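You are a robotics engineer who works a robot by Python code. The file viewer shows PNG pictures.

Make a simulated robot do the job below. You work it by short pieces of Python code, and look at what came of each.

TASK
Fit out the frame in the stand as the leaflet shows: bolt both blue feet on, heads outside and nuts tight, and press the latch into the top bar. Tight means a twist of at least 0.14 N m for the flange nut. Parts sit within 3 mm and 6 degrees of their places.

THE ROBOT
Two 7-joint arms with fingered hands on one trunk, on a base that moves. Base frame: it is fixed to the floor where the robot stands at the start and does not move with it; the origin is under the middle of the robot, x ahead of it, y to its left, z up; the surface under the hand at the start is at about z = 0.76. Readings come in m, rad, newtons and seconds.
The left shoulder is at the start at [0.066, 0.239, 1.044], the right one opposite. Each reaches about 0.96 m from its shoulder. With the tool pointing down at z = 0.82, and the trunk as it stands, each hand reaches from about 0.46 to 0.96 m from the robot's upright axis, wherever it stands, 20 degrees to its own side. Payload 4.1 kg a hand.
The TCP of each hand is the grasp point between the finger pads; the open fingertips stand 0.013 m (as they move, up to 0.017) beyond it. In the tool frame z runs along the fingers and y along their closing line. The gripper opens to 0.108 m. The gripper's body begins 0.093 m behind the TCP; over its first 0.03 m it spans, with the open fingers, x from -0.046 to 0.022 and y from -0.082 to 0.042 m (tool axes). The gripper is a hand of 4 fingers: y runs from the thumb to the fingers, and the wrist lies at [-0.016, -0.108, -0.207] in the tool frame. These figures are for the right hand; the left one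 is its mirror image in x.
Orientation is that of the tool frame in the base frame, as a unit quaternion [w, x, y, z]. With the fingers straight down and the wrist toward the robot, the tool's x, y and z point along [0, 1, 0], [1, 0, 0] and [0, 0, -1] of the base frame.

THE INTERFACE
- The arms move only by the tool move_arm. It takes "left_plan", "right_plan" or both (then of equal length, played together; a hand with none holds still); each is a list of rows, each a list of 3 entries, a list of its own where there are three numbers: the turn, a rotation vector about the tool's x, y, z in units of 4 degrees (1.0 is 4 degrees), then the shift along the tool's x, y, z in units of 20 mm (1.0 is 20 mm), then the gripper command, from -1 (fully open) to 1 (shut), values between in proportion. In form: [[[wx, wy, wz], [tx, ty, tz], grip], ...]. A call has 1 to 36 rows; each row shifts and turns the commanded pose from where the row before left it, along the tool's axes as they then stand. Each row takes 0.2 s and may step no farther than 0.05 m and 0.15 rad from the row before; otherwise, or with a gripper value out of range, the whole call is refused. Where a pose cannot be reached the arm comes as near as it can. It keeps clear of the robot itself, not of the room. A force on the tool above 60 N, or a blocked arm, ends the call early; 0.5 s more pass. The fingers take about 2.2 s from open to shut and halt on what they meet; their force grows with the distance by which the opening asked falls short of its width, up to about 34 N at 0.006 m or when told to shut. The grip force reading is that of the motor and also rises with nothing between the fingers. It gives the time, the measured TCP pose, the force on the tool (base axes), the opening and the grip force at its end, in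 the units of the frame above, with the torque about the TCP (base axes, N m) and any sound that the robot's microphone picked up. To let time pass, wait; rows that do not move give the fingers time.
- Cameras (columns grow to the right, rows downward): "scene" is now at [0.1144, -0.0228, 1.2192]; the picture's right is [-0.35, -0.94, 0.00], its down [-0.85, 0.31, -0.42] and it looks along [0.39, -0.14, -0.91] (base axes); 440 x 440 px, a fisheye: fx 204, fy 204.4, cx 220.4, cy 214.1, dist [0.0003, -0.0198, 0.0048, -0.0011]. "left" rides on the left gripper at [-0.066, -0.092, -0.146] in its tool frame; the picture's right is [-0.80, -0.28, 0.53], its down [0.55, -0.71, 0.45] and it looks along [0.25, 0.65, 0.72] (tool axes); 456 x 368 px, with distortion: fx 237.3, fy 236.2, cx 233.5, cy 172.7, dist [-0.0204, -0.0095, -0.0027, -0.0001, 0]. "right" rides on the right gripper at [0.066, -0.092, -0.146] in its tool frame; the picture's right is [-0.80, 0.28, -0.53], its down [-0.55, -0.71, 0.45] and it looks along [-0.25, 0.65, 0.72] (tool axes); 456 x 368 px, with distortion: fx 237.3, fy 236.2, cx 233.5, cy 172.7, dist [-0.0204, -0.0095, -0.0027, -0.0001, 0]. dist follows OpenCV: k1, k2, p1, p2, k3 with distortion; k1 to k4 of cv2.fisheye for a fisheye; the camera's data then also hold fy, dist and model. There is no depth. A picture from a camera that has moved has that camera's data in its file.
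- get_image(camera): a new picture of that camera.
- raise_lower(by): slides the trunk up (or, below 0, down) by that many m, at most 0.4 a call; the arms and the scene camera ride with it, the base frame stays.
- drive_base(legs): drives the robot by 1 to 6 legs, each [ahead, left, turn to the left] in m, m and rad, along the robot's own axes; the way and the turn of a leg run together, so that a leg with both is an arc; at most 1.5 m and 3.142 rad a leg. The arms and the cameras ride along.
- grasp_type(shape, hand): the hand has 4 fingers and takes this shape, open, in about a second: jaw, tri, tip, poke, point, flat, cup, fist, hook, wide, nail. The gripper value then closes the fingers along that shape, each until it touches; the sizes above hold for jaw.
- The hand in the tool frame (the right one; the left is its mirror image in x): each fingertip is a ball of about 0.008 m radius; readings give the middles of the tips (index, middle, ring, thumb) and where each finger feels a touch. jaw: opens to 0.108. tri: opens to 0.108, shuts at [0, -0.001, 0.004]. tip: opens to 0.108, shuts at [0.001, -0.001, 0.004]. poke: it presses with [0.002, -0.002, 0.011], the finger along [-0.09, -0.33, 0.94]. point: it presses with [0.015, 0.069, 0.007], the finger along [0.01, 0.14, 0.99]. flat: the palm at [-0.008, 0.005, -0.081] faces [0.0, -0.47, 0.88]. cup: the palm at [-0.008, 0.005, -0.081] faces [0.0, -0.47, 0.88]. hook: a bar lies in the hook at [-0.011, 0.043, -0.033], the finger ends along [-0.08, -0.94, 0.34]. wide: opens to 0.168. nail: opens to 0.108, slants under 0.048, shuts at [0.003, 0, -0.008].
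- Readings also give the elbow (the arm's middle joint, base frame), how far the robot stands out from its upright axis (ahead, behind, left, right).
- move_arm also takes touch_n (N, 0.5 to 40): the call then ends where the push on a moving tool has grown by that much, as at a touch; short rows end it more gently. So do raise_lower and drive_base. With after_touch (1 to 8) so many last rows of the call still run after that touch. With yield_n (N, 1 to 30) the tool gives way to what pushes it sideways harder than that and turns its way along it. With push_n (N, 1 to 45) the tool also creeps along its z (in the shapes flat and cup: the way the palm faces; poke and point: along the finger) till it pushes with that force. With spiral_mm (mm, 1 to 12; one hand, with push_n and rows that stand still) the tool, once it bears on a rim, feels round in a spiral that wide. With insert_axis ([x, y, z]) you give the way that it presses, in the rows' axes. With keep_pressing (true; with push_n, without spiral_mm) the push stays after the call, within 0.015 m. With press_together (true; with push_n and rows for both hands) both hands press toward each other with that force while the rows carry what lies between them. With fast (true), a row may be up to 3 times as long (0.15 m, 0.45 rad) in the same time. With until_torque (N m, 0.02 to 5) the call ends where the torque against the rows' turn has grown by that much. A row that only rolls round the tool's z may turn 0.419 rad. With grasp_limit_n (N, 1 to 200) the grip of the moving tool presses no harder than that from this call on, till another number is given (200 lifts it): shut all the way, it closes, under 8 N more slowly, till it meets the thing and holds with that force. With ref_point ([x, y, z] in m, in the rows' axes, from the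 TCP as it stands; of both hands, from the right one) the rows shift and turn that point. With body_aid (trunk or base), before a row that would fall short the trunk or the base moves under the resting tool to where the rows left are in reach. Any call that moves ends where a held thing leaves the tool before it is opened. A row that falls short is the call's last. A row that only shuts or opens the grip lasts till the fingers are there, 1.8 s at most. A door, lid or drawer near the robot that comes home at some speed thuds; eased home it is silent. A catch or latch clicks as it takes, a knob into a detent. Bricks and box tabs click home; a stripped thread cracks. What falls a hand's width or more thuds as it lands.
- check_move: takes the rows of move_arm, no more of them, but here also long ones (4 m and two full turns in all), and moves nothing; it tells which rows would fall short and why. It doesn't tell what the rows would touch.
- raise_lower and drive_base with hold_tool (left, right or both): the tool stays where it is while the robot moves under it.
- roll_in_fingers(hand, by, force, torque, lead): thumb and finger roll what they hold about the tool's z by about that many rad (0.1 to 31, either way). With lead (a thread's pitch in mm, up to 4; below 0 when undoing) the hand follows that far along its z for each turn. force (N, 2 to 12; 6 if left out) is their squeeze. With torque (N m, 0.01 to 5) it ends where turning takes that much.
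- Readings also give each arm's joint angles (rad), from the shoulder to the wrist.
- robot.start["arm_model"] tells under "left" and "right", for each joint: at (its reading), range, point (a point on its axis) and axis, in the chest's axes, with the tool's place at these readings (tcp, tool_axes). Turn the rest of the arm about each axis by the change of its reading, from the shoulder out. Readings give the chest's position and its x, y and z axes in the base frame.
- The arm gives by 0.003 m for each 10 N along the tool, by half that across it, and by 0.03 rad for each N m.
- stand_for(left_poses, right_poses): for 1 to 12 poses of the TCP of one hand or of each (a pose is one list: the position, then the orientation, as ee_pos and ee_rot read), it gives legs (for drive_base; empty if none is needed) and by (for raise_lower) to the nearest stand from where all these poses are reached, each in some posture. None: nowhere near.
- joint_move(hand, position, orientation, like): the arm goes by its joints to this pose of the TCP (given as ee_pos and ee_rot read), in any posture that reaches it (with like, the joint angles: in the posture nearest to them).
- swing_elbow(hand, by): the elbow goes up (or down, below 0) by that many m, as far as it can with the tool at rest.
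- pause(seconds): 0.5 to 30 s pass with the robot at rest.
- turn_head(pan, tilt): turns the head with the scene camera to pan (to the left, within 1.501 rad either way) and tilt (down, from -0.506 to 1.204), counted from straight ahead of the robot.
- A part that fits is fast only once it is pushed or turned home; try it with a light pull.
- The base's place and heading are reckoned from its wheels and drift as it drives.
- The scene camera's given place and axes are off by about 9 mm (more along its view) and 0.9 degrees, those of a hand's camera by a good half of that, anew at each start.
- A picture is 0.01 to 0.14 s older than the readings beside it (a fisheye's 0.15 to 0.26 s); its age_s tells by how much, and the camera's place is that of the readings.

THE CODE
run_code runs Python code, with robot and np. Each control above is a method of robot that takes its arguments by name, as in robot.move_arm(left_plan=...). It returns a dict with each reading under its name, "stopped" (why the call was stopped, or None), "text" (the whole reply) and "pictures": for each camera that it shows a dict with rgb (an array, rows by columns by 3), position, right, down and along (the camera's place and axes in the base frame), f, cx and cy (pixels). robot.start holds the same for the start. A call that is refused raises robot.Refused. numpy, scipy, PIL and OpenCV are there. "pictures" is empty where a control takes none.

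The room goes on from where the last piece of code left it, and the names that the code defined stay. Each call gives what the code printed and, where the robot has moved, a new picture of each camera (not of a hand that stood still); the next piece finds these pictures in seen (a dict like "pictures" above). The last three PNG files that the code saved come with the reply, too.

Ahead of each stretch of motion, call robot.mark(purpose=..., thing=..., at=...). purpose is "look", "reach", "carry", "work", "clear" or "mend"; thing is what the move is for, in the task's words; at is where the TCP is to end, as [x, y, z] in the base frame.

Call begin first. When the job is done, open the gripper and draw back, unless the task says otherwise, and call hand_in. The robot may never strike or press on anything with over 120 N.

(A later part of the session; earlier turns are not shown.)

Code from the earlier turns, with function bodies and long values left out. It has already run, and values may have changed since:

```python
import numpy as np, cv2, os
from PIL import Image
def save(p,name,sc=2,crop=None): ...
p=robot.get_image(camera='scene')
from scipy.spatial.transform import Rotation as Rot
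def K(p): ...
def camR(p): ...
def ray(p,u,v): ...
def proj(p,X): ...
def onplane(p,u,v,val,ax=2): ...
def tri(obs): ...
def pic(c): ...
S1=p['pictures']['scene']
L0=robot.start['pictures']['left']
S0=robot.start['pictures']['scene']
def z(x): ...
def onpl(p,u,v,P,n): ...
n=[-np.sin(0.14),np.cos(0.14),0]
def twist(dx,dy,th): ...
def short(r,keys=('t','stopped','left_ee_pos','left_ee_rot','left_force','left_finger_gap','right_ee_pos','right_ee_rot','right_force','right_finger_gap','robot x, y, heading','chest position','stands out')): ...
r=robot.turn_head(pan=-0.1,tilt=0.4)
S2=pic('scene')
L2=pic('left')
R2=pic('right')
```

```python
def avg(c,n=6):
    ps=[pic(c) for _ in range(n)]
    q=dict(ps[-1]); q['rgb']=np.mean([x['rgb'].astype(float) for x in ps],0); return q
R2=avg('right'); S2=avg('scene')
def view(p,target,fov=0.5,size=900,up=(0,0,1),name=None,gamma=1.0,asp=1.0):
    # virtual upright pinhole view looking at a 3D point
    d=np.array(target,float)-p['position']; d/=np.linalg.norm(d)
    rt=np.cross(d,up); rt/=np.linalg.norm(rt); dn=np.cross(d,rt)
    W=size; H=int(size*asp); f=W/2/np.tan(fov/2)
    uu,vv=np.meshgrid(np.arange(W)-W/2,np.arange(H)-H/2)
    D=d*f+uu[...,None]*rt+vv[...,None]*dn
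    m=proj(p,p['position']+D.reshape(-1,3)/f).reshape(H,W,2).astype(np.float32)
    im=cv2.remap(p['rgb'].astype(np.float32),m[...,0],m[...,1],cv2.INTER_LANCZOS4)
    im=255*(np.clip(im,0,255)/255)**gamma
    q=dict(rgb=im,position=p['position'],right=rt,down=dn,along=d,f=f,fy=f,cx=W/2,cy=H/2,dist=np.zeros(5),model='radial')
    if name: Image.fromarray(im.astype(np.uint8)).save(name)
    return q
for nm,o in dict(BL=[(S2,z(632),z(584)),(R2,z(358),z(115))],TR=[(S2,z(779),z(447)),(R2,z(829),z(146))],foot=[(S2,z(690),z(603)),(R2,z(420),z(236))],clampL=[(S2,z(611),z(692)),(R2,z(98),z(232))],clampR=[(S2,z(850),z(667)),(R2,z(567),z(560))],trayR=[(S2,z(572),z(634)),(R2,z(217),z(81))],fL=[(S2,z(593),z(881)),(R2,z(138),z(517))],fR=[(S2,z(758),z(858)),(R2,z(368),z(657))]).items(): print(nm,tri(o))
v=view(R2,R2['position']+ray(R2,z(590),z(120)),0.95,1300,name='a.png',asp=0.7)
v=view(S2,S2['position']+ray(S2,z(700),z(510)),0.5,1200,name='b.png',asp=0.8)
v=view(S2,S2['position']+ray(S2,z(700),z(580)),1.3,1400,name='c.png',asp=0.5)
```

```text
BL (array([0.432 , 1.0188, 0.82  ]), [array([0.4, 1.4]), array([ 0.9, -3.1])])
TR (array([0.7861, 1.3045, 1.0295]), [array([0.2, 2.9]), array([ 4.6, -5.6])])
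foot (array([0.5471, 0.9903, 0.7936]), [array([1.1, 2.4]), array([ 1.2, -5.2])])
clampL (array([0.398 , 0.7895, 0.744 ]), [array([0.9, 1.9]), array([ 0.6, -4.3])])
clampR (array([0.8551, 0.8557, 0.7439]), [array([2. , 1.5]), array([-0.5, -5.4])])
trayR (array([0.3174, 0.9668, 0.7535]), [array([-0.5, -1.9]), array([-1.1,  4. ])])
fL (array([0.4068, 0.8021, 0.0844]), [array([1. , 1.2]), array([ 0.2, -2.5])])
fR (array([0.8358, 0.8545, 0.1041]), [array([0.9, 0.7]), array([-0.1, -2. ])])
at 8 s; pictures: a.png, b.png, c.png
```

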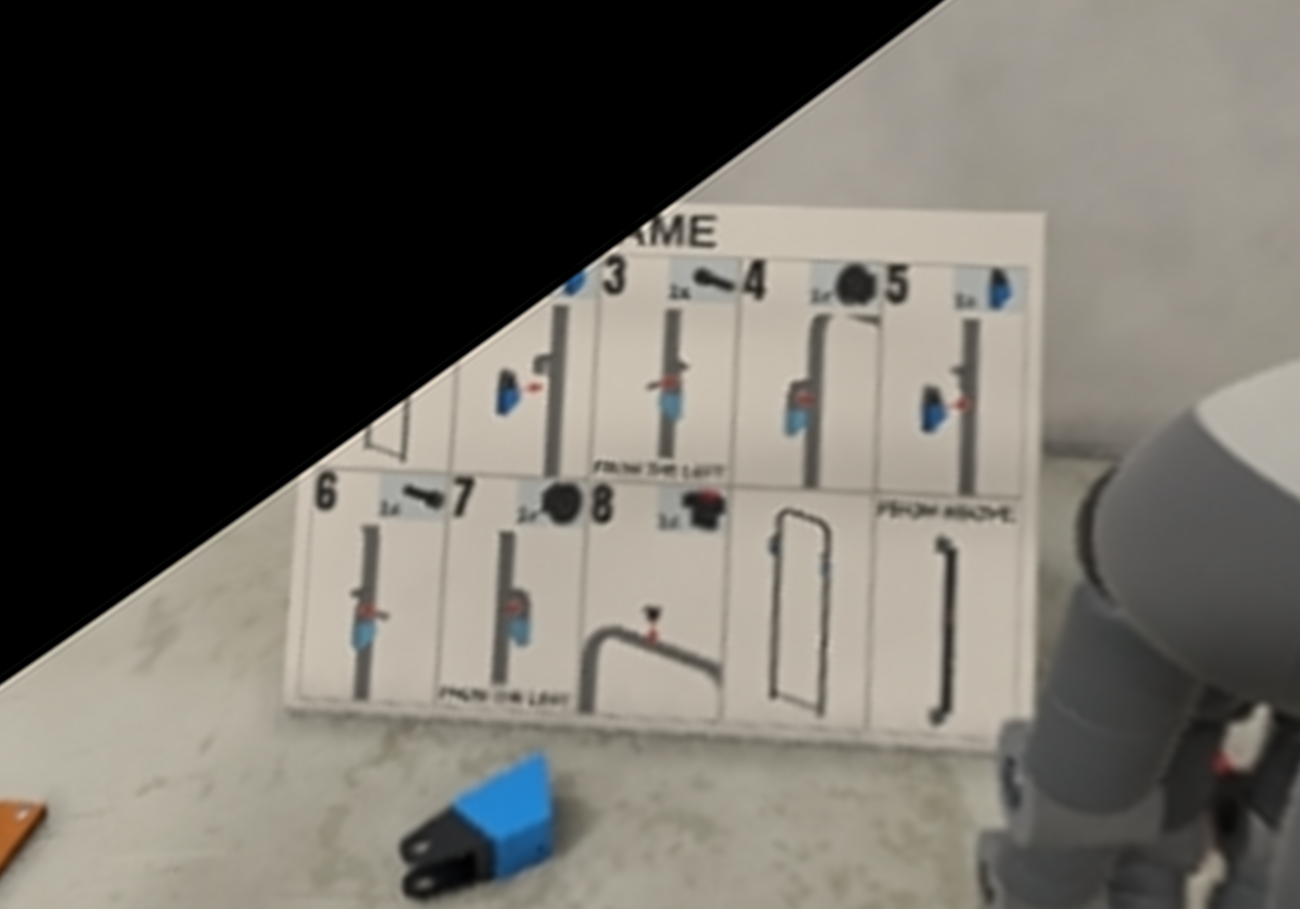

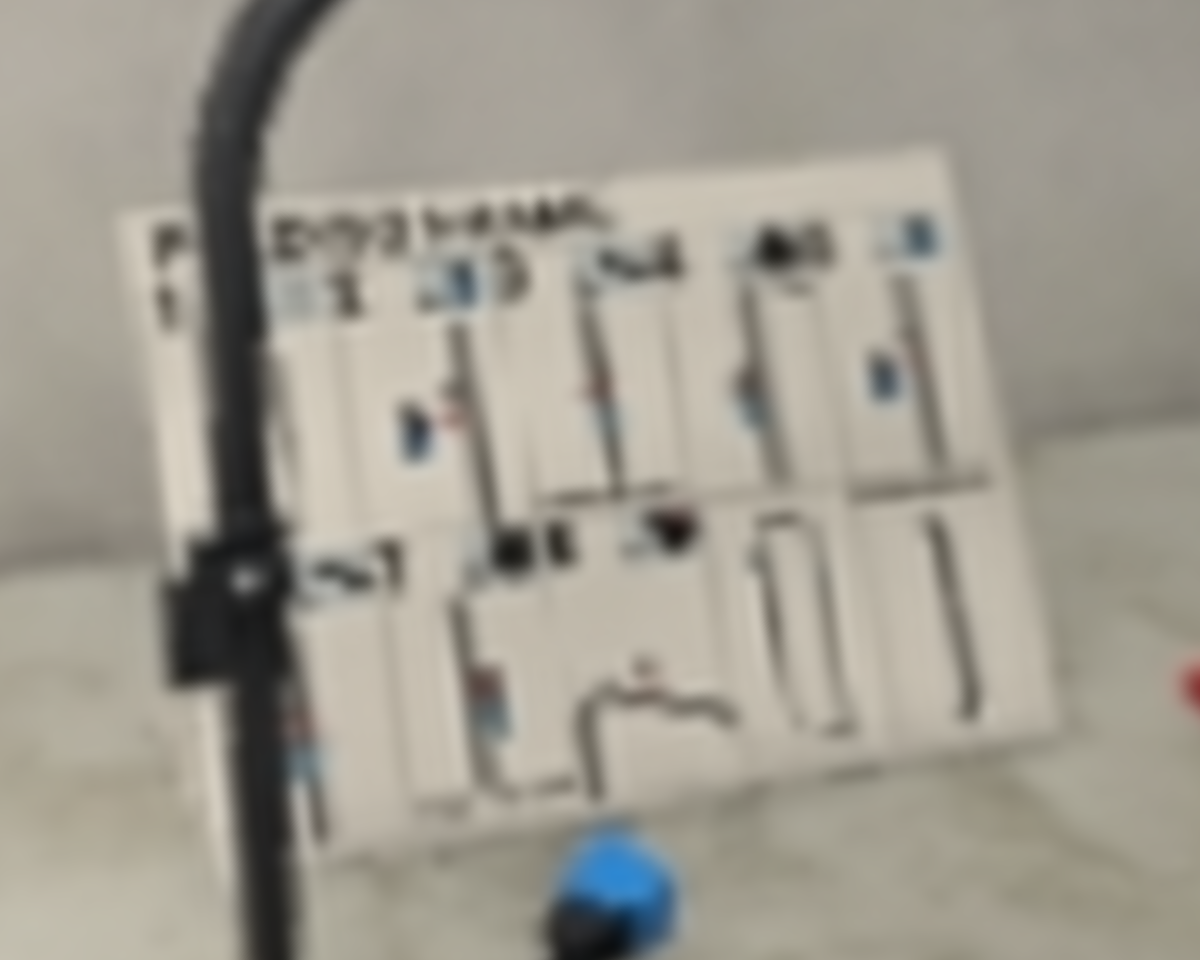

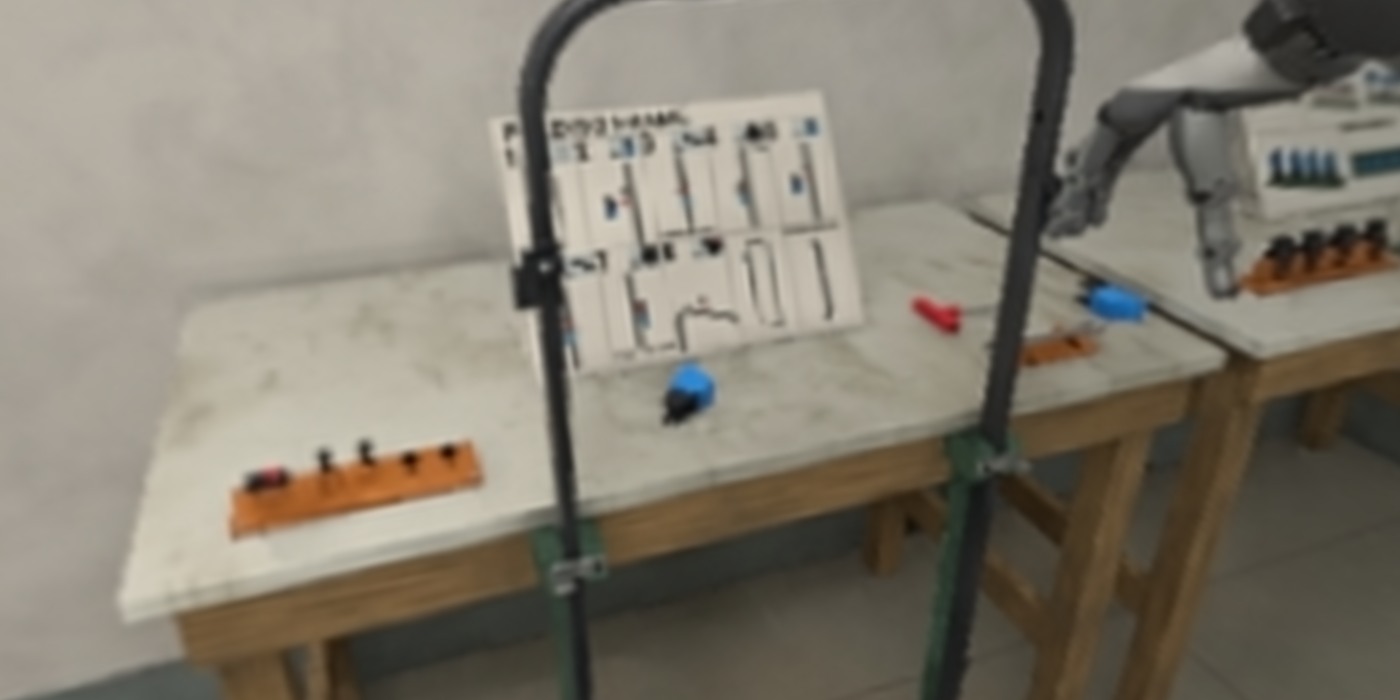

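```python
AM=robot.start['arm_model']
def q2R(q): return Rot.from_quat([q[1],q[2],q[3],q[0]]).as_matrix()
def R2q(R):
    q=Rot.from_matrix(R).as_quat(); return [float(q[3]),float(q[0]),float(q[1]),float(q[2])]
def rv(v): return Rot.from_rotvec(np.array(v,float)).as_matrix()
def unit(v): v=np.array(v,float); return v/np.linalg.norm(v)
def orth(R):
    u,_,vt=np.linalg.svd(np.array(R,float)); return u@vt
def fk(h,q,chest=None):
    m=AM[h]; R=np.eye(3); t=np.zeros(3); pts=[]; axs=[]
    for i in range(7):
        a=unit(m['axis'][i]); p=np.array(m['point'][i])
        pts.append(R@p+t); axs.append(R@a)
        Ri=rv(a*(q[i]-m['at'][i])); t=R@(p-Ri@p)+t; R=R@Ri
    P=R@np.array(m['tcp'])+t; T=R@orth(np.array(m['tool_axes']).T)
    pts=np.array(pts); axs=np.array(axs)
    if chest is not None:
        c,C=chest; return C@P+c, C@T, pts@C.T+c, axs@C.T
    return P,T,pts,axs
def chest_of(r): return np.array(r['chest position']), orth(np.array(r['chest axes']).T)
ST=r
for h in('left','right'):
    P,T,pts,axs=fk(h,r[h+'_joint angles'],chest_of(r)); print(h,P,r[h+'_ee_pos'],R2q(T),r[h+'_ee_rot']); print(pts, r[h+'_elbow'])
    print('wrist in tool',T.T@(pts[5]-P),T.T@(pts[6]-P),T.T@axs[6], np.linalg.norm(pts[3]-pts[1]),np.linalg.norm(pts[5]-pts[3]))
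print('base front',onplane(S2,z(540),z(1063),0.25),onplane(S2,z(540),z(1063),0.35))
for nm,(u,v) in dict(latch=(468,612),b1=(497,612),b2=(517,611),n1=(538,616),n2=(558,615),foot2=(916,583),key=(830,577),span=(885,604),edgeL=(403,657),edgeR=(962,614)).items(): print(nm,onplane(S2,z(u),z(v),0.77))
print('lugL',onpl(S2,z(615),z(532),[0.40,0.785,0],n))
print(robot.check_move(right_plan=[[[0,0,0],[1,0,0],-1]]))
```

```text
left [-0.176   0.3328  0.9655] [-0.1777, 0.3358, 0.9641] [-0.000366172451786056, -0.0990805560746149, 0.9950793482550461, -1.4119384967976468e-06] [0.0, -0.099, 0.995, -0.001]
[[ 0.207   0.0416  1.0441]
 [ 0.1358  0.0229  1.0445]
 [ 0.0277 -0.0099  1.0236]
 [-0.2352 -0.0606  0.99  ]
 [-0.2152  0.0323  1.0458]
 [-0.1704  0.2236  1.1725]
 [-0.177   0.256   1.1286]] [-0.2356, -0.0602, 0.9868]
wrist in tool [ 0.0162 -0.1082 -0.207 ] [ 0.0162 -0.0751 -0.1631] [-0.     -0.6018 -0.7987] 0.38415713021394254 0.3439253219635299
right [0.7787 0.6487 1.0543] [0.7779, 0.6512, 1.0528] [9.578505031022277e-06, -0.09892932605168538, 0.9950944518593495, 0.00014224609756013836] [0.0, -0.099, 0.995, -0.001]
[[0.5318 0.1071 1.0441]
 [0.6008 0.1325 1.0471]
 [0.7071 0.1759 1.0448]
 [0.9459 0.3011 1.0575]
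 [0.9042 0.3812 1.1206]
 [0.8158 0.5457 1.2613]
 [0.8093 0.5782 1.2173]] [0.9467, 0.3031, 1.0589]
wrist in tool [-0.0162 -0.1083 -0.207 ] [-0.0162 -0.0751 -0.1631] [-0.      0.6018  0.7987] 0.3841697870241896 0.3438789130204913
base front [0.3298 0.2825 0.25  ] [0.3329 0.2709 0.35  ]
latch [0.1171 0.9796 0.77  ]
b1 [0.1733 0.9867 0.77  ]
b2 [0.2111 0.9949 0.77  ]
n1 [0.2538 0.9811 0.77  ]
n2 [0.2913 0.9886 0.77  ]
foot2 [1.1794 1.1622 0.77  ]
key [0.9267 1.188  0.77  ]
span [1.0212 1.0583 0.77  ]
edgeL [0.0404 0.8182 0.77  ]
edgeR [1.2333 1.0058 0.77  ]
lugL [0.3833 0.7826 1.0298]
{'stopped': None, 'text': 'every row is in reach\nright fingertips at the last pose, as now bent (base frame): [[0.737, 0.705, 1.049], [0.755, 0.71, 1.049], [0.773, 0.713, 1.053], [0.777, 0.589, 1.051]]', 'every row is in reach': '', 'right fingertips at the last pose, as now bent (base frame)': [[0.737, 0.705, 1.049], [0.755, 0.71, 1.049], [0.773, 0.713, 1.053], [0.777, 0.589, 1.051]], 'pictures': {}}
at 8 s; pictures: scene
```

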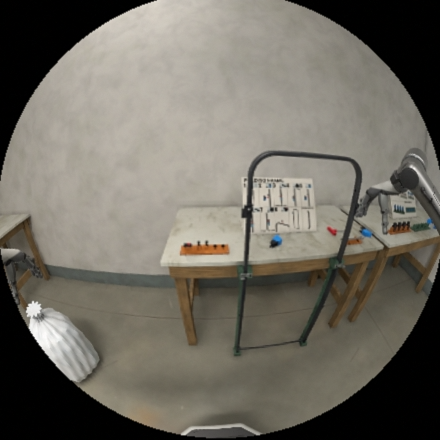

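```python
from scipy.spatial.transform import Slerp
PHI=np.radians(8.5); O=np.array([0.40,0.82,0.])
def setW(o,phi):
    global O,PHI,U,V,Z,RW
    O=np.array(o,float); PHI=phi; U=np.array([np.cos(phi),np.sin(phi),0]); V=np.array([-np.sin(phi),np.cos(phi),0]); Z=np.array([0,0,1.]); RW=np.c_[U,V,Z]
setW(O,PHI)
def W(u,v=None,z_=None):
    a=np.array(u,float) if v is None else np.array([u,v,z_],float); return O+a@RW.T
def toW(X): return (np.array(X,float)-O)@RW
def Rzy(zw,yw):
    zz=unit(RW@np.array(zw,float)); y=RW@np.array(yw,float); y=unit(y-zz*(y@zz)); return np.c_[np.cross(y,zz),y,zz]
GRIP={'left':-1.,'right':-1.}
def pose(h,r=None):
    r=r or ST; return np.array(r[h+'_ee_pos']),q2R(r[h+'_ee_rot'])
def path(start,wps,n=None,vmax=0.04,wmax=0.12,ease=True,smooth=True):
    # start,(P,R) waypoints -> list of poses, one for each row
    Ps=np.array([start[0]]+[w[0] for w in wps]); Rs=Rot.from_matrix([start[1]]+[w[1] for w in wps])
    d=np.array([max(np.linalg.norm(Ps[i+1]-Ps[i])/vmax,(Rs[i].inv()*Rs[i+1]).magnitude()/wmax,1e-3) for i in range(len(wps))])
    s=np.r_[0,np.cumsum(d)]; tot=s[-1]
    need=max(1,int(np.ceil(tot+(1.5 if ease and tot>2 else 0))))
    if n is None: return need
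    w=np.ones(n)
    if ease and n>=4: w[0]=w[-1]=0.45; w[1]=min(w[1],0.85); w[-2]=min(w[-2],0.85)
    t=np.clip(np.cumsum(w)/w.sum()*tot,0,tot); sl=Slerp(s,Rs)
    return [(np.array([np.interp(x,s,Ps[:,k]) for k in range(3)]),sl(x).as_matrix()) for x in t]
def rows_of(start,poses,grips):
    P,R=start; out=[]
    for (P2,R2),g in zip(poses,grips):
        out.append([[float(x) for x in Rot.from_matrix(R.T@R2).as_rotvec()/np.radians(4)],[float(x) for x in R.T@(P2-P)/0.02],float(g)]); P,R=P2,R2
    return out
def build(L=None,R=None,gl=None,gr=None,vmax=0.04,wmax=0.12,n=None,still=0,ease=True):
    tg={'left':L,'right':R}; gg={'left':gl,'right':gr}; kw={}
    hs=[h for h in tg if tg[h] is not None]
    for h in hs:
        if isinstance(tg[h],tuple): tg[h]=[tg[h]]
    if n is None: n=max(path(pose(h),tg[h],None,vmax,wmax,ease) for h in hs)
    for h in hs:
        ps=path(pose(h),tg[h],n,vmax,wmax,ease); ps+= [ps[-1]]*still
        g=GRIP[h] if gg[h] is None else gg[h]
        kw[h+'_plan']=rows_of(pose(h),ps,[g]*len(ps))
    return kw
def upd(r):
    global ST
    ST=r; return r
def rep(r=None,hs=('left','right')):
    r=r or ST
    print('t',r['t'],'stopped:',r['stopped'])
    for h in hs:
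        P,R=pose(h,r); print(' ',h,'W',toW(P),'z',(RW.T@R[:,2]).round(3),'y',(RW.T@R[:,1]).round(3),'F',(RW.T@r[h+'_force']).round(1),'T',(RW.T@r[h+'_torque']).round(2),'gap',r[h+'_finger_gap'],'gf',r[h+'_grip_force'],'q',r[h+'_joint angles'])
    std=('t','stopped','text','pictures','trunk travel left (down, up)','robot x, y, heading','stands out','chest position','chest axes','head pan, tilt')
    suf=('ee_pos','ee_rot','force','torque','finger_gap','grip_force','shape','fingertips','joint angles','elbow')
    for k,v in r.items():
        if k not in std and not any(k==h+'_'+x for h in('left','right') for x in suf): print('  *',k,v)
def go(L=None,R=None,gl=None,gr=None,vmax=0.04,wmax=0.12,n=None,still=0,ease=True,quiet=False,**opt):
    kw=build(L,R,gl,gr,vmax,wmax,n,still,ease); N=len(next(iter(kw.values())))
    for i in range(0,N,36):
        r=upd(robot.move_arm(**{k:v[i:i+36] for k,v in kw.items()},**opt))
        if r['stopped']: break
    for k,v in kw.items(): GRIP[k[:-5]]=v[-1][2]
    if not quiet: rep(r,[k[:-5] for k in kw])
    return r
def chk(L=None,R=None,**k):
    kw=build(L,R,**k); N=len(next(iter(kw.values())))
    if N>36: kw=build(L,R,**{**k,'n':36})
    t=robot.check_move(**kw)['text']; print(N,'rows:',' | '.join(x for x in t.split('\n') if 'fingertips' not in x))
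def campose(h,P,R):
    sx=1 if h=='right' else -1
    q=dict(robot.start['pictures'][h]); P0,R0_=pose(h,robot.start); Rc=R0_.T@camR(q); pc=R0_.T@(q['position']-P0)
    C=R@Rc; q.update(position=P+R@pc,right=C[:,0],down=C[:,1],along=C[:,2]); return q
ST=r if 'left_ee_pos' in r else ST
print('robot W',toW([0.3853,0.008,0]))
for nm,(u,v) in dict(leafBL=(632,584),leafBR=(791,577),foot=(690,610),latch=(468,612),b1=(497,612),n2=(558,615),edgeL=(403,657),edgeR=(962,614)).items(): print(nm,toW(onplane(S2,z(u),z(v),0.77)))
rep()
# poses wanted after the drive (robot at W(0,-0.60)); shift back by the drive
rob=toW([0.3853,0.008,0]); dW=np.array([0.0,-0.60,0])-rob
PR=np.array([0.24,-0.06,1.02]); RR=Rzy([0.25,0.55,-0.8],[0.35,0.8,0.5])
PL=np.array([-0.20,-0.05,0.97]); RL=Rzy([0.1,0.25,-1],[0.15,1,0.2])
print(proj(campose('right',W(PR),RR),[W(0.08,0.3,0.77),W(0.53,0.3,0.77),W(0.08,0.4,1.05),W(0.53,0.4,1.05),W(0.17,0.17,0.78)]))
print(proj(campose('left',W(PL),RL),[W(-0.02,-0.035,1.03),W(-0.26,0.2,0.77),W(-0.08,0.18,0.77)]))
chk(L=(W(PL-dW),RL),R=(W(PR-dW),RR))
```

```text
robot W [-0.1346 -0.8009  0.    ]
leafBL [0.0827 0.2977 0.77  ]
leafBR [0.4684 0.2975 0.77  ]
foot [0.1788 0.1817 0.77  ]
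latch [-0.2562  0.1996  0.77  ]
b1 [-0.1996  0.1984  0.77  ]
n2 [-0.0826  0.1828  0.77  ]
edgeL [-0.3559  0.0513  0.77  ]
edgeR [0.8516 0.0606 0.77  ]
t 8.3 stopped: None
  left W [-0.6429 -0.3935  0.9641] z [-0.    -0.002 -1.   ] y [-0.05   0.999 -0.002] F [-0.1  0.  -0.4] T [-0.   -0.03  0.  ] gap 0.1077 gf 0.0 q [-0.199, 1.379, 0.702, 2.388, 1.41, -1.543, 0.639]
  right W [ 0.3488 -0.2228  1.0528] z [-0.    -0.002 -1.   ] y [-0.05   0.999 -0.002] F [ 0.  -0.6 -0.8] T [-0.02 -0.01 -0.01] gap 0.1078 gf 0.2 q [0.543, 1.501, 0.094, 1.948, 1.44, -1.592, 0.517]
[[  2.2628 168.7993]
 [199.9387 230.8961]
 [ 82.5647  25.3064]
 [243.7051 139.5149]
 [ 48.0655 227.3563]]
[[400.51   -11.0691]
 [229.7085 210.5886]
 [304.2656 164.2818]]
10 rows: right hand would fall short: row 6, 7, 8, 9, 10 (row 6: joint 4, 6 at its end (1 is at the shoulder); short by 0.011 m and 0.035 rad; another posture of the arm reaches the last pose; with body_aid the robot looks for a place from which the rows are in reach)
at 8 s; pictures: scene
```

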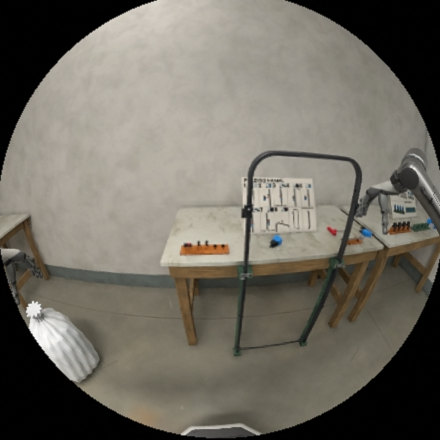

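```python
PR=np.array([0.28,0.08,1.0]); RR=Rzy([0.15,0.5,-0.85],[0.2,0.85,0.5])
PL=np.array([-0.17,-0.02,1.0]); RL=Rzy([0.3,0.3,-0.9],[0.5,0.75,0.4])
print(proj(campose('right',W(PR),RR),[W(0.08,0.3,0.77),W(0.47,0.3,0.77),W(0.08,0.4,1.03),W(0.47,0.4,1.03),W(0.17,0.17,0.78)]))
print(proj(campose('left',W(PL),RL),[W(-0.02,-0.035,1.03),W(-0.26,0.2,0.77),W(-0.08,0.18,0.77)]))
print(toW(campose('left',W(PL),RL)['position']),toW(campose('right',W(PR),RR)['position']))
chk(L=(W(PL),RL),R=(W(PR),RR))
```

```text
[[ -3.5421 176.6595]
 [210.7263 257.3419]
 [ 96.5579  15.2832]
 [273.2285 148.3319]
 [ 24.2283 263.6512]]
[[335.9933  77.0541]
 [206.0067 308.2345]
 [273.3513 238.0672]]
[-0.2073 -0.1725  1.098 ] [ 0.1763 -0.0525  1.0761]
17 rows: every row is in reach
at 8 s; pictures: scene
```

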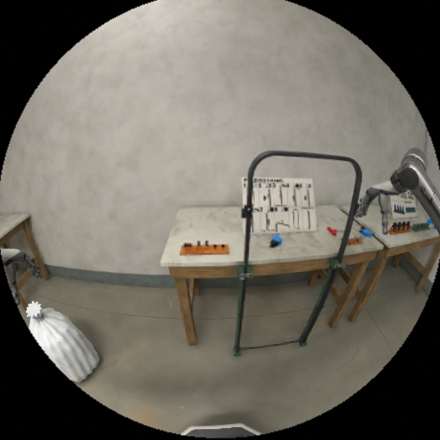

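```python
PR=np.array([0.26,0.08,0.99]); RR=Rzy([0.10,0.5,-0.85],[0.12,0.85,0.5])
robot.mark(purpose="reach", thing="first blue foot (reading the leaflet on the way)", at=W(PR).tolist())
go(L=(W(PL),RL),R=(W(PR),RR))
L3=avg('left'); R3=avg('right'); S3=avg('scene'); ST3=ST
view(R3,W(0.27,0.34,0.9),1.15,1500,name='a.png',asp=0.7)
save(L3,'b.png',3)
view(L3,W(-0.01,-0.035,1.03),0.5,900,name='c.png',gamma=0.6);
```

```text
t 12.8 stopped: None
  left W [-0.1698 -0.0223  1.0025] z [ 0.302  0.302 -0.904] y [0.501 0.757 0.42 ] F [0.  0.1 0.8] T [-0.04 -0.02 -0.04] gap 0.1076 gf 0.1 q [1.227, 0.618, -0.752, 1.658, 0.906, -1.005, 0.565]
  right W [0.2593 0.0806 0.9888] z [ 0.096  0.502 -0.859] y [0.119 0.851 0.511] F [ 0.5 -0.1 -0.4] T [-0.02  0.01  0.03] gap 0.1078 gf 0.1 q [0.944, 0.897, -0.463, 1.438, 0.412, -1.045, 0.728]
  * left joints allow a turn about the tool's z of [1.571, -2.618]
  * right joints allow a turn about the tool's z of [1.92, -1.571]
at 13 s; pictures: scene, right, left, a.png, b.png, c.png
```

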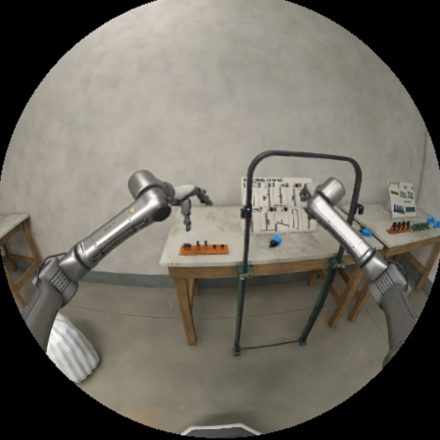

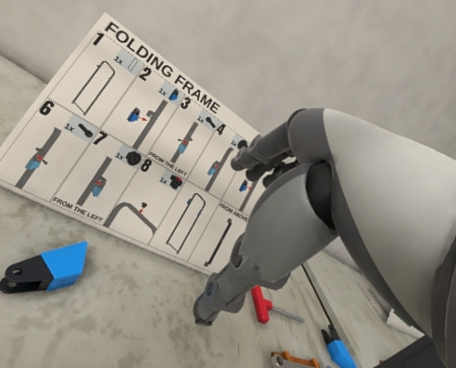

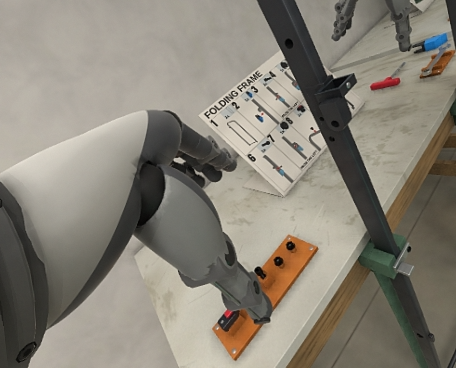

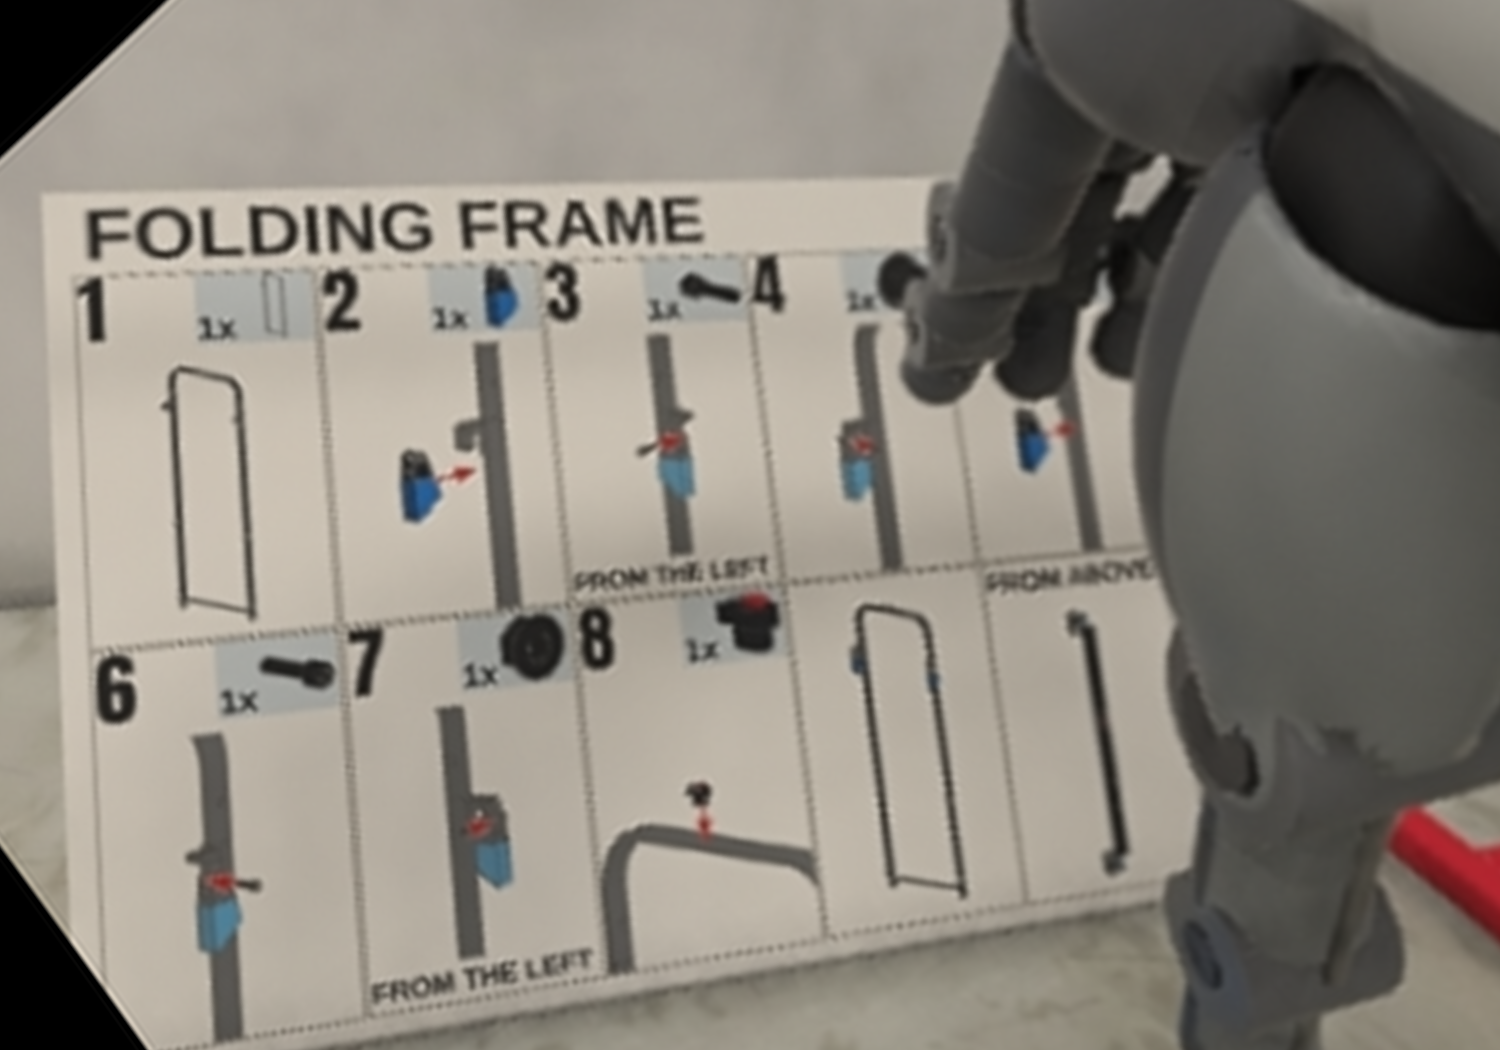

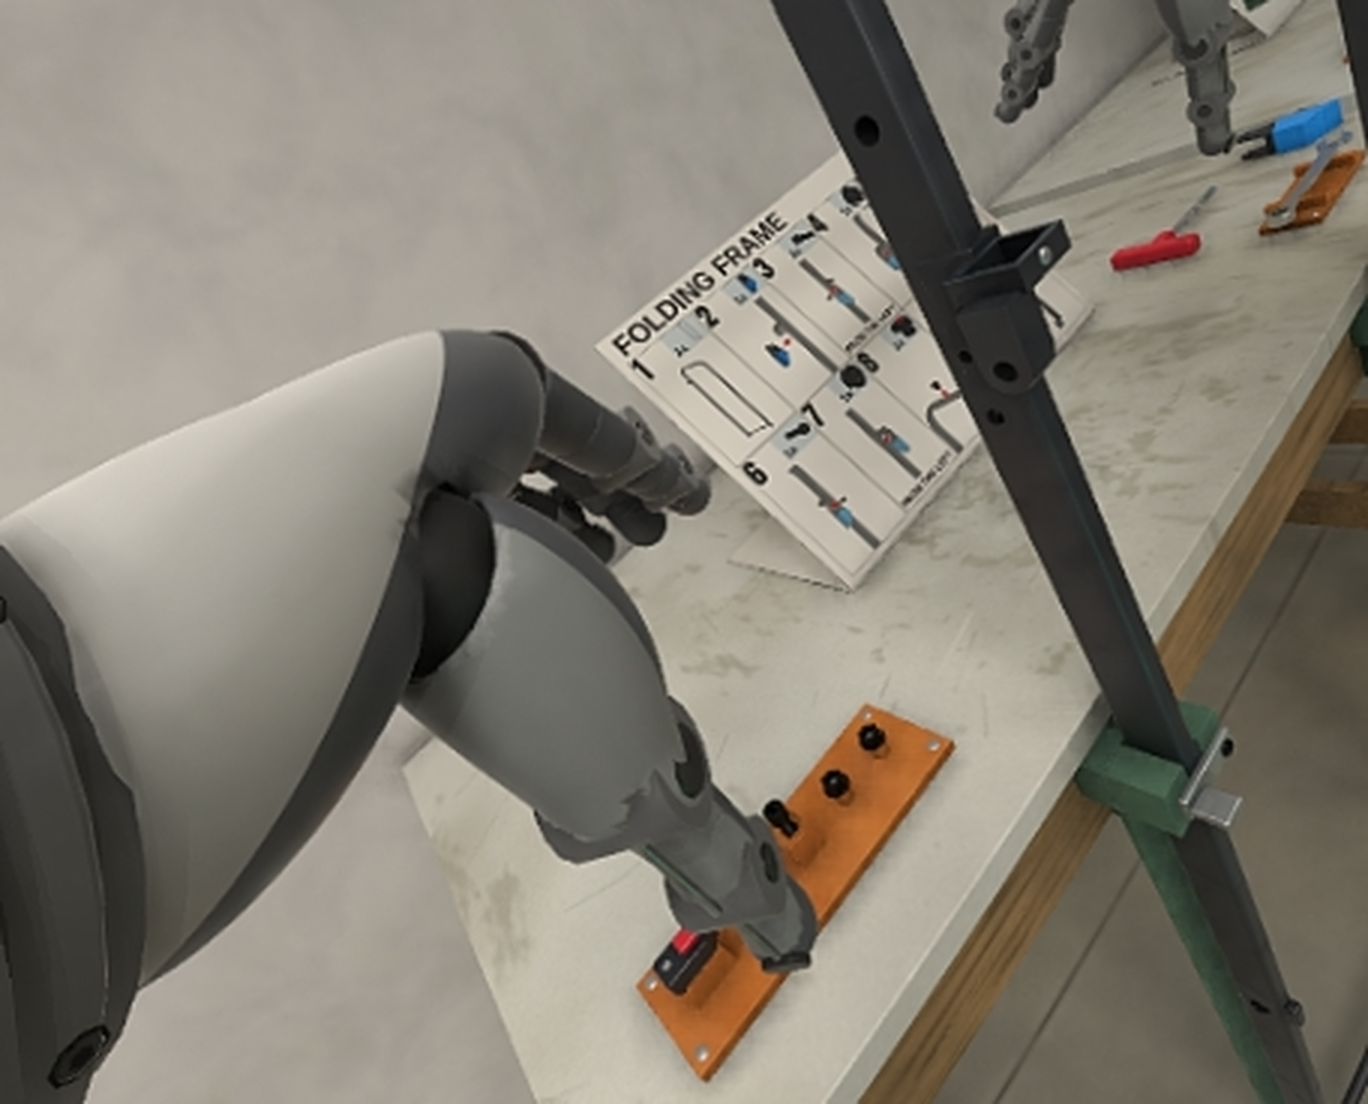

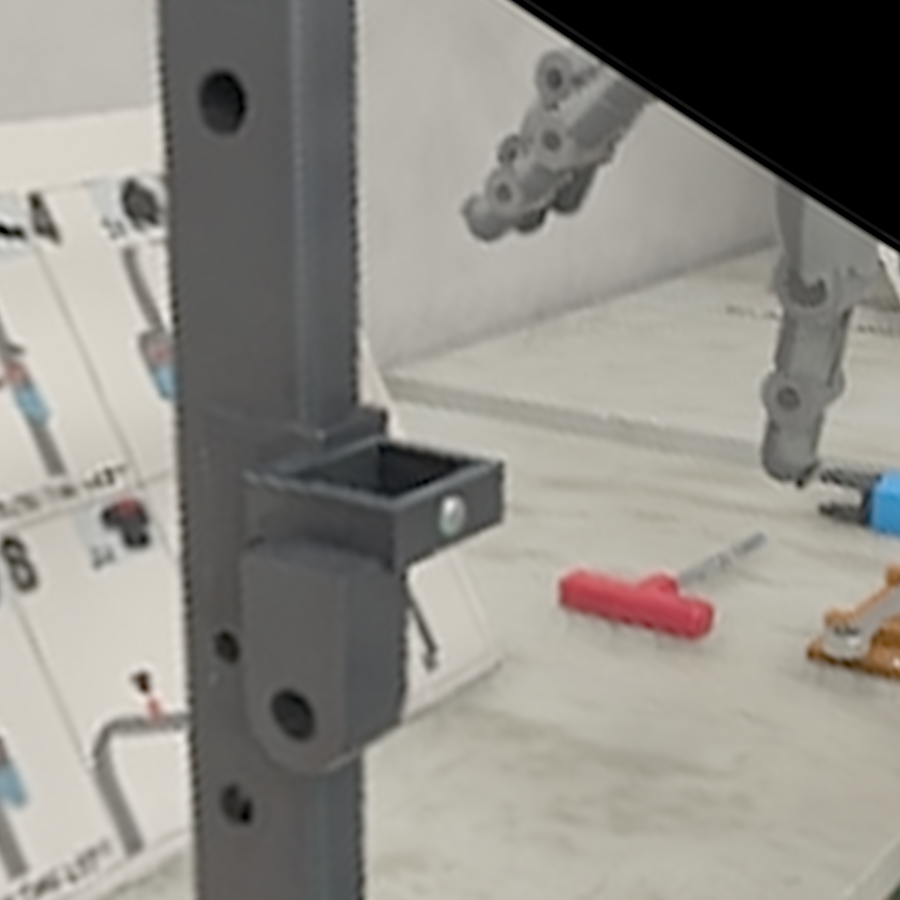

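```python
a=view(R3,R3['position']+ray(R3,45,268),0.4,900,gamma=0.6,asp=0.7)['rgb']
b=view(R2,R2['position']+ray(R2,z(415),z(236)),0.22,900,gamma=0.6,asp=0.7)['rgb']
Image.fromarray(np.vstack([a,b]).astype(np.uint8)).save('a.png')
view(L3,L3['position']+ray(L3,265,295),0.62,1400,name='b.png',gamma=0.6,asp=0.6)
ims=[view(R3,R3['position']+ray(R3,u,v),fv,500,gamma=0.75)['rgb'] for u,v,fv in[(141,117,0.16),(174,95,0.1),(38,160,0.16),(99,185,0.16),(176,182,0.12),(143,210,0.12)]]
Image.fromarray(np.vstack([np.hstack(ims[:3]),np.hstack(ims[3:])]).astype(np.uint8)).save('c.png')
```

```text
at 13 s; pictures: a.png, b.png, c.png
```

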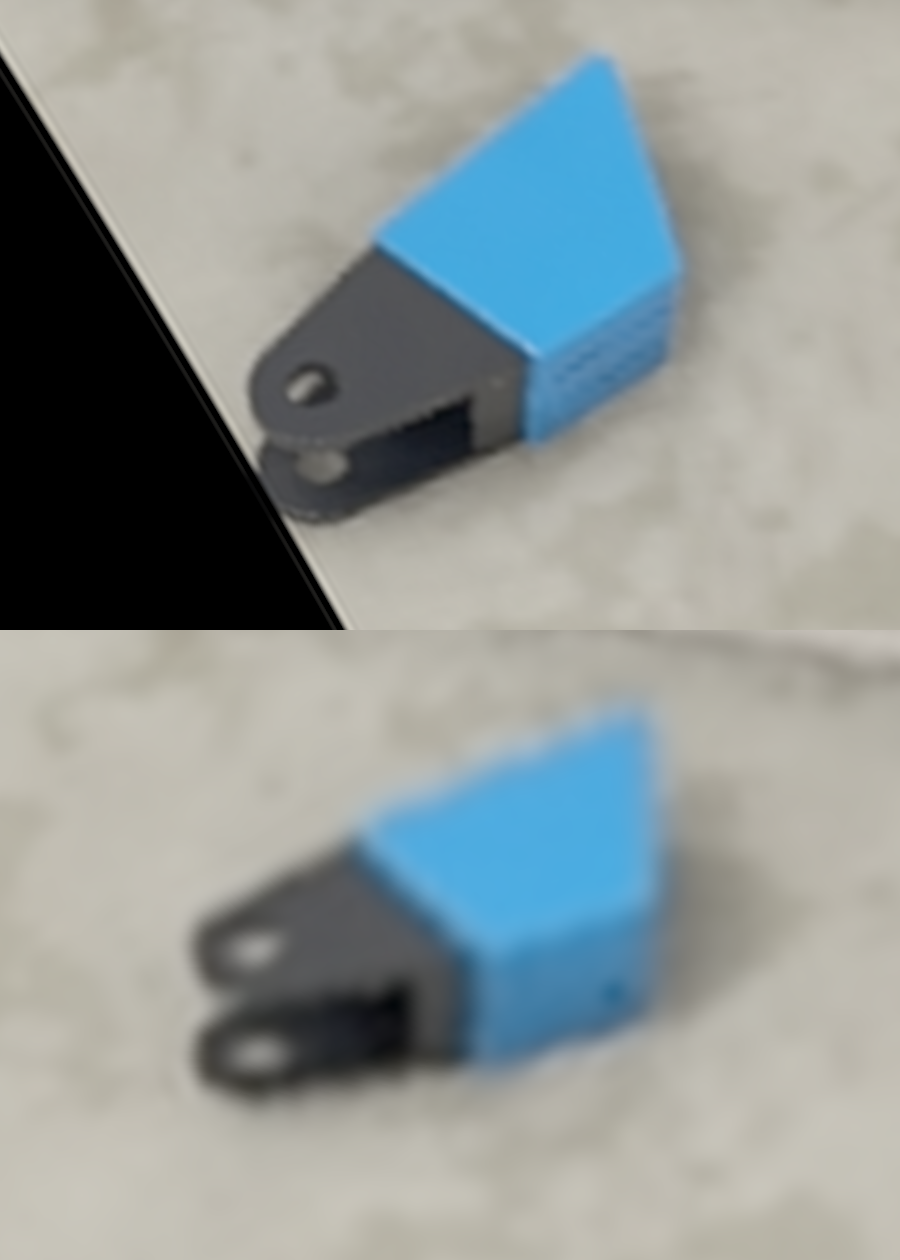

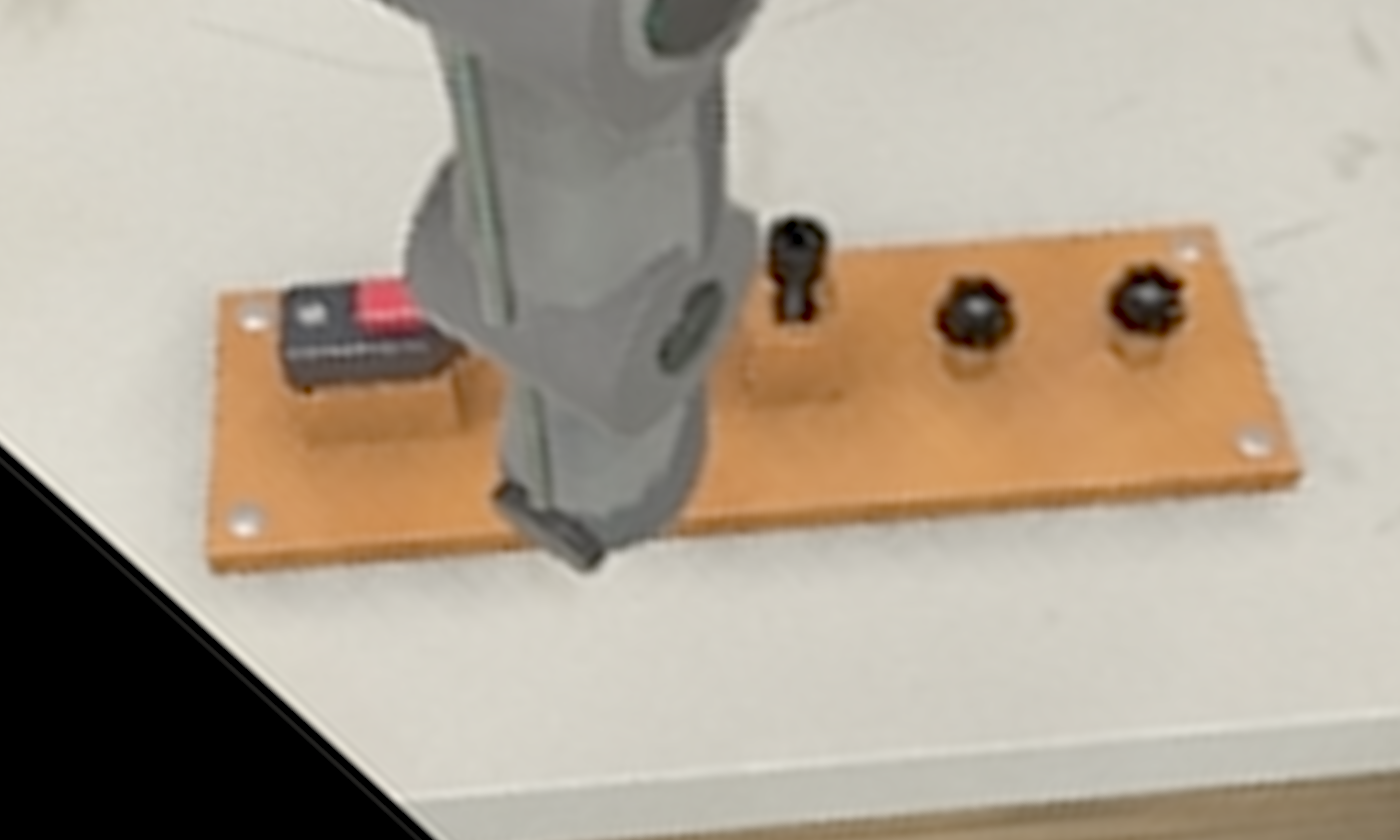

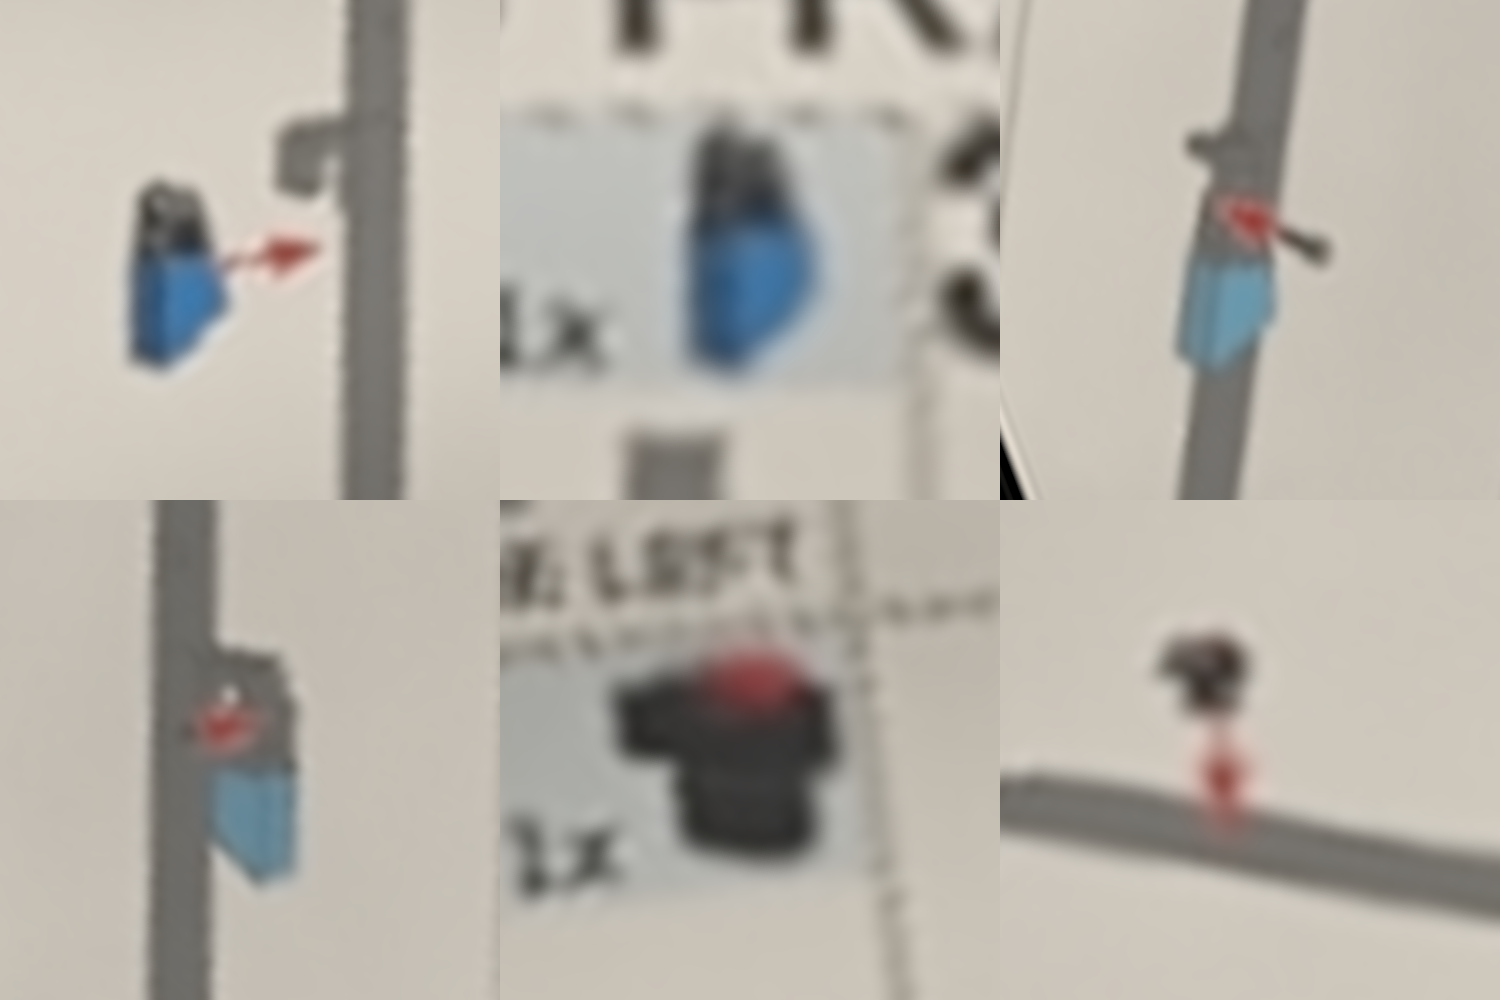

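```python
def ortho(p,P0,ax,ay,w,h,res,name=None,gamma=1.0,interp=cv2.INTER_CUBIC):
    # picture of the plane through P0 (centre); ax to the right, ay up
    nx,ny=int(round(w/res)),int(round(h/res))
    a,b=np.meshgrid((np.arange(nx)-nx/2)*res,-(np.arange(ny)-ny/2)*res)
    X=np.array(P0)+a[...,None]*np.array(ax)+b[...,None]*np.array(ay)
    m=proj(p,X.reshape(-1,3)).reshape(ny,nx,2).astype(np.float32)
    c=(X-p['position'])@camR(p)
    if p['model']!='fisheye': m[(c[...,2]<=0)|(np.hypot(c[...,0],c[...,1])>1.6*c[...,2])]=-50
    im=cv2.remap(p['rgb'].astype(np.float32),m[...,0],m[...,1],interp)
    im=255*(np.clip(im,0,255)/255)**gamma
    if name: Image.fromarray(im.astype(np.uint8)).save(name)
    return im
def stack(ims,name,cols=None):
    cols=cols or len(ims); h=max(i.shape[0] for i in ims); w=max(i.shape[1] for i in ims)
    rows=int(np.ceil(len(ims)/cols)); o=np.zeros((rows*h,cols*w,3),np.uint8)
    for k,i in enumerate(ims): o[k//cols*h:k//cols*h+i.shape[0],k%cols*w:k%cols*w+i.shape[1]]=np.clip(i,0,255).astype(np.uint8)
    Image.fromarray(o).save(name)
# leaflet corners
obs=dict(TL=[(L3,597/3,347/3),(R3,105.5,12),(S3,z(604),z(443))],BL=[(L3,850/3,591/3),(R2,z(358),z(115)),(S3,z(632),z(584))],BR=[(L3,1094/3,308/3),(S3,z(791),z(577))],TR=[(R2,z(829),z(146)),(S3,z(779),z(447))])
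for k,o in obs.items():
    X,e=tri(o); print(k,toW(X),e)
stack([ortho(q,W(0.2,0.2,0.76),U,V,1.2,0.4,0.001) for q in (L3,R3,R2)],'a.png',1)
```

```text
TL [0.0331 0.4104 1.0292] [array([-4.4, -2.1]), array([ 3. , -3.5]), array([0.8, 3.4])]
BL [0.0457 0.2423 0.7822] [array([ 3.8, -9.2]), array([ 3.2, -1.1]), array([-5. ,  3.3])]
BR [0.4361 0.2487 0.7808] [array([-2.3, -4. ]), array([-0.6,  2.5])]
TR [0.4546 0.4258 1.0278] [array([ 4.4, -5.3]), array([0.2, 2.8])]
at 13 s; pictures: a.png
```

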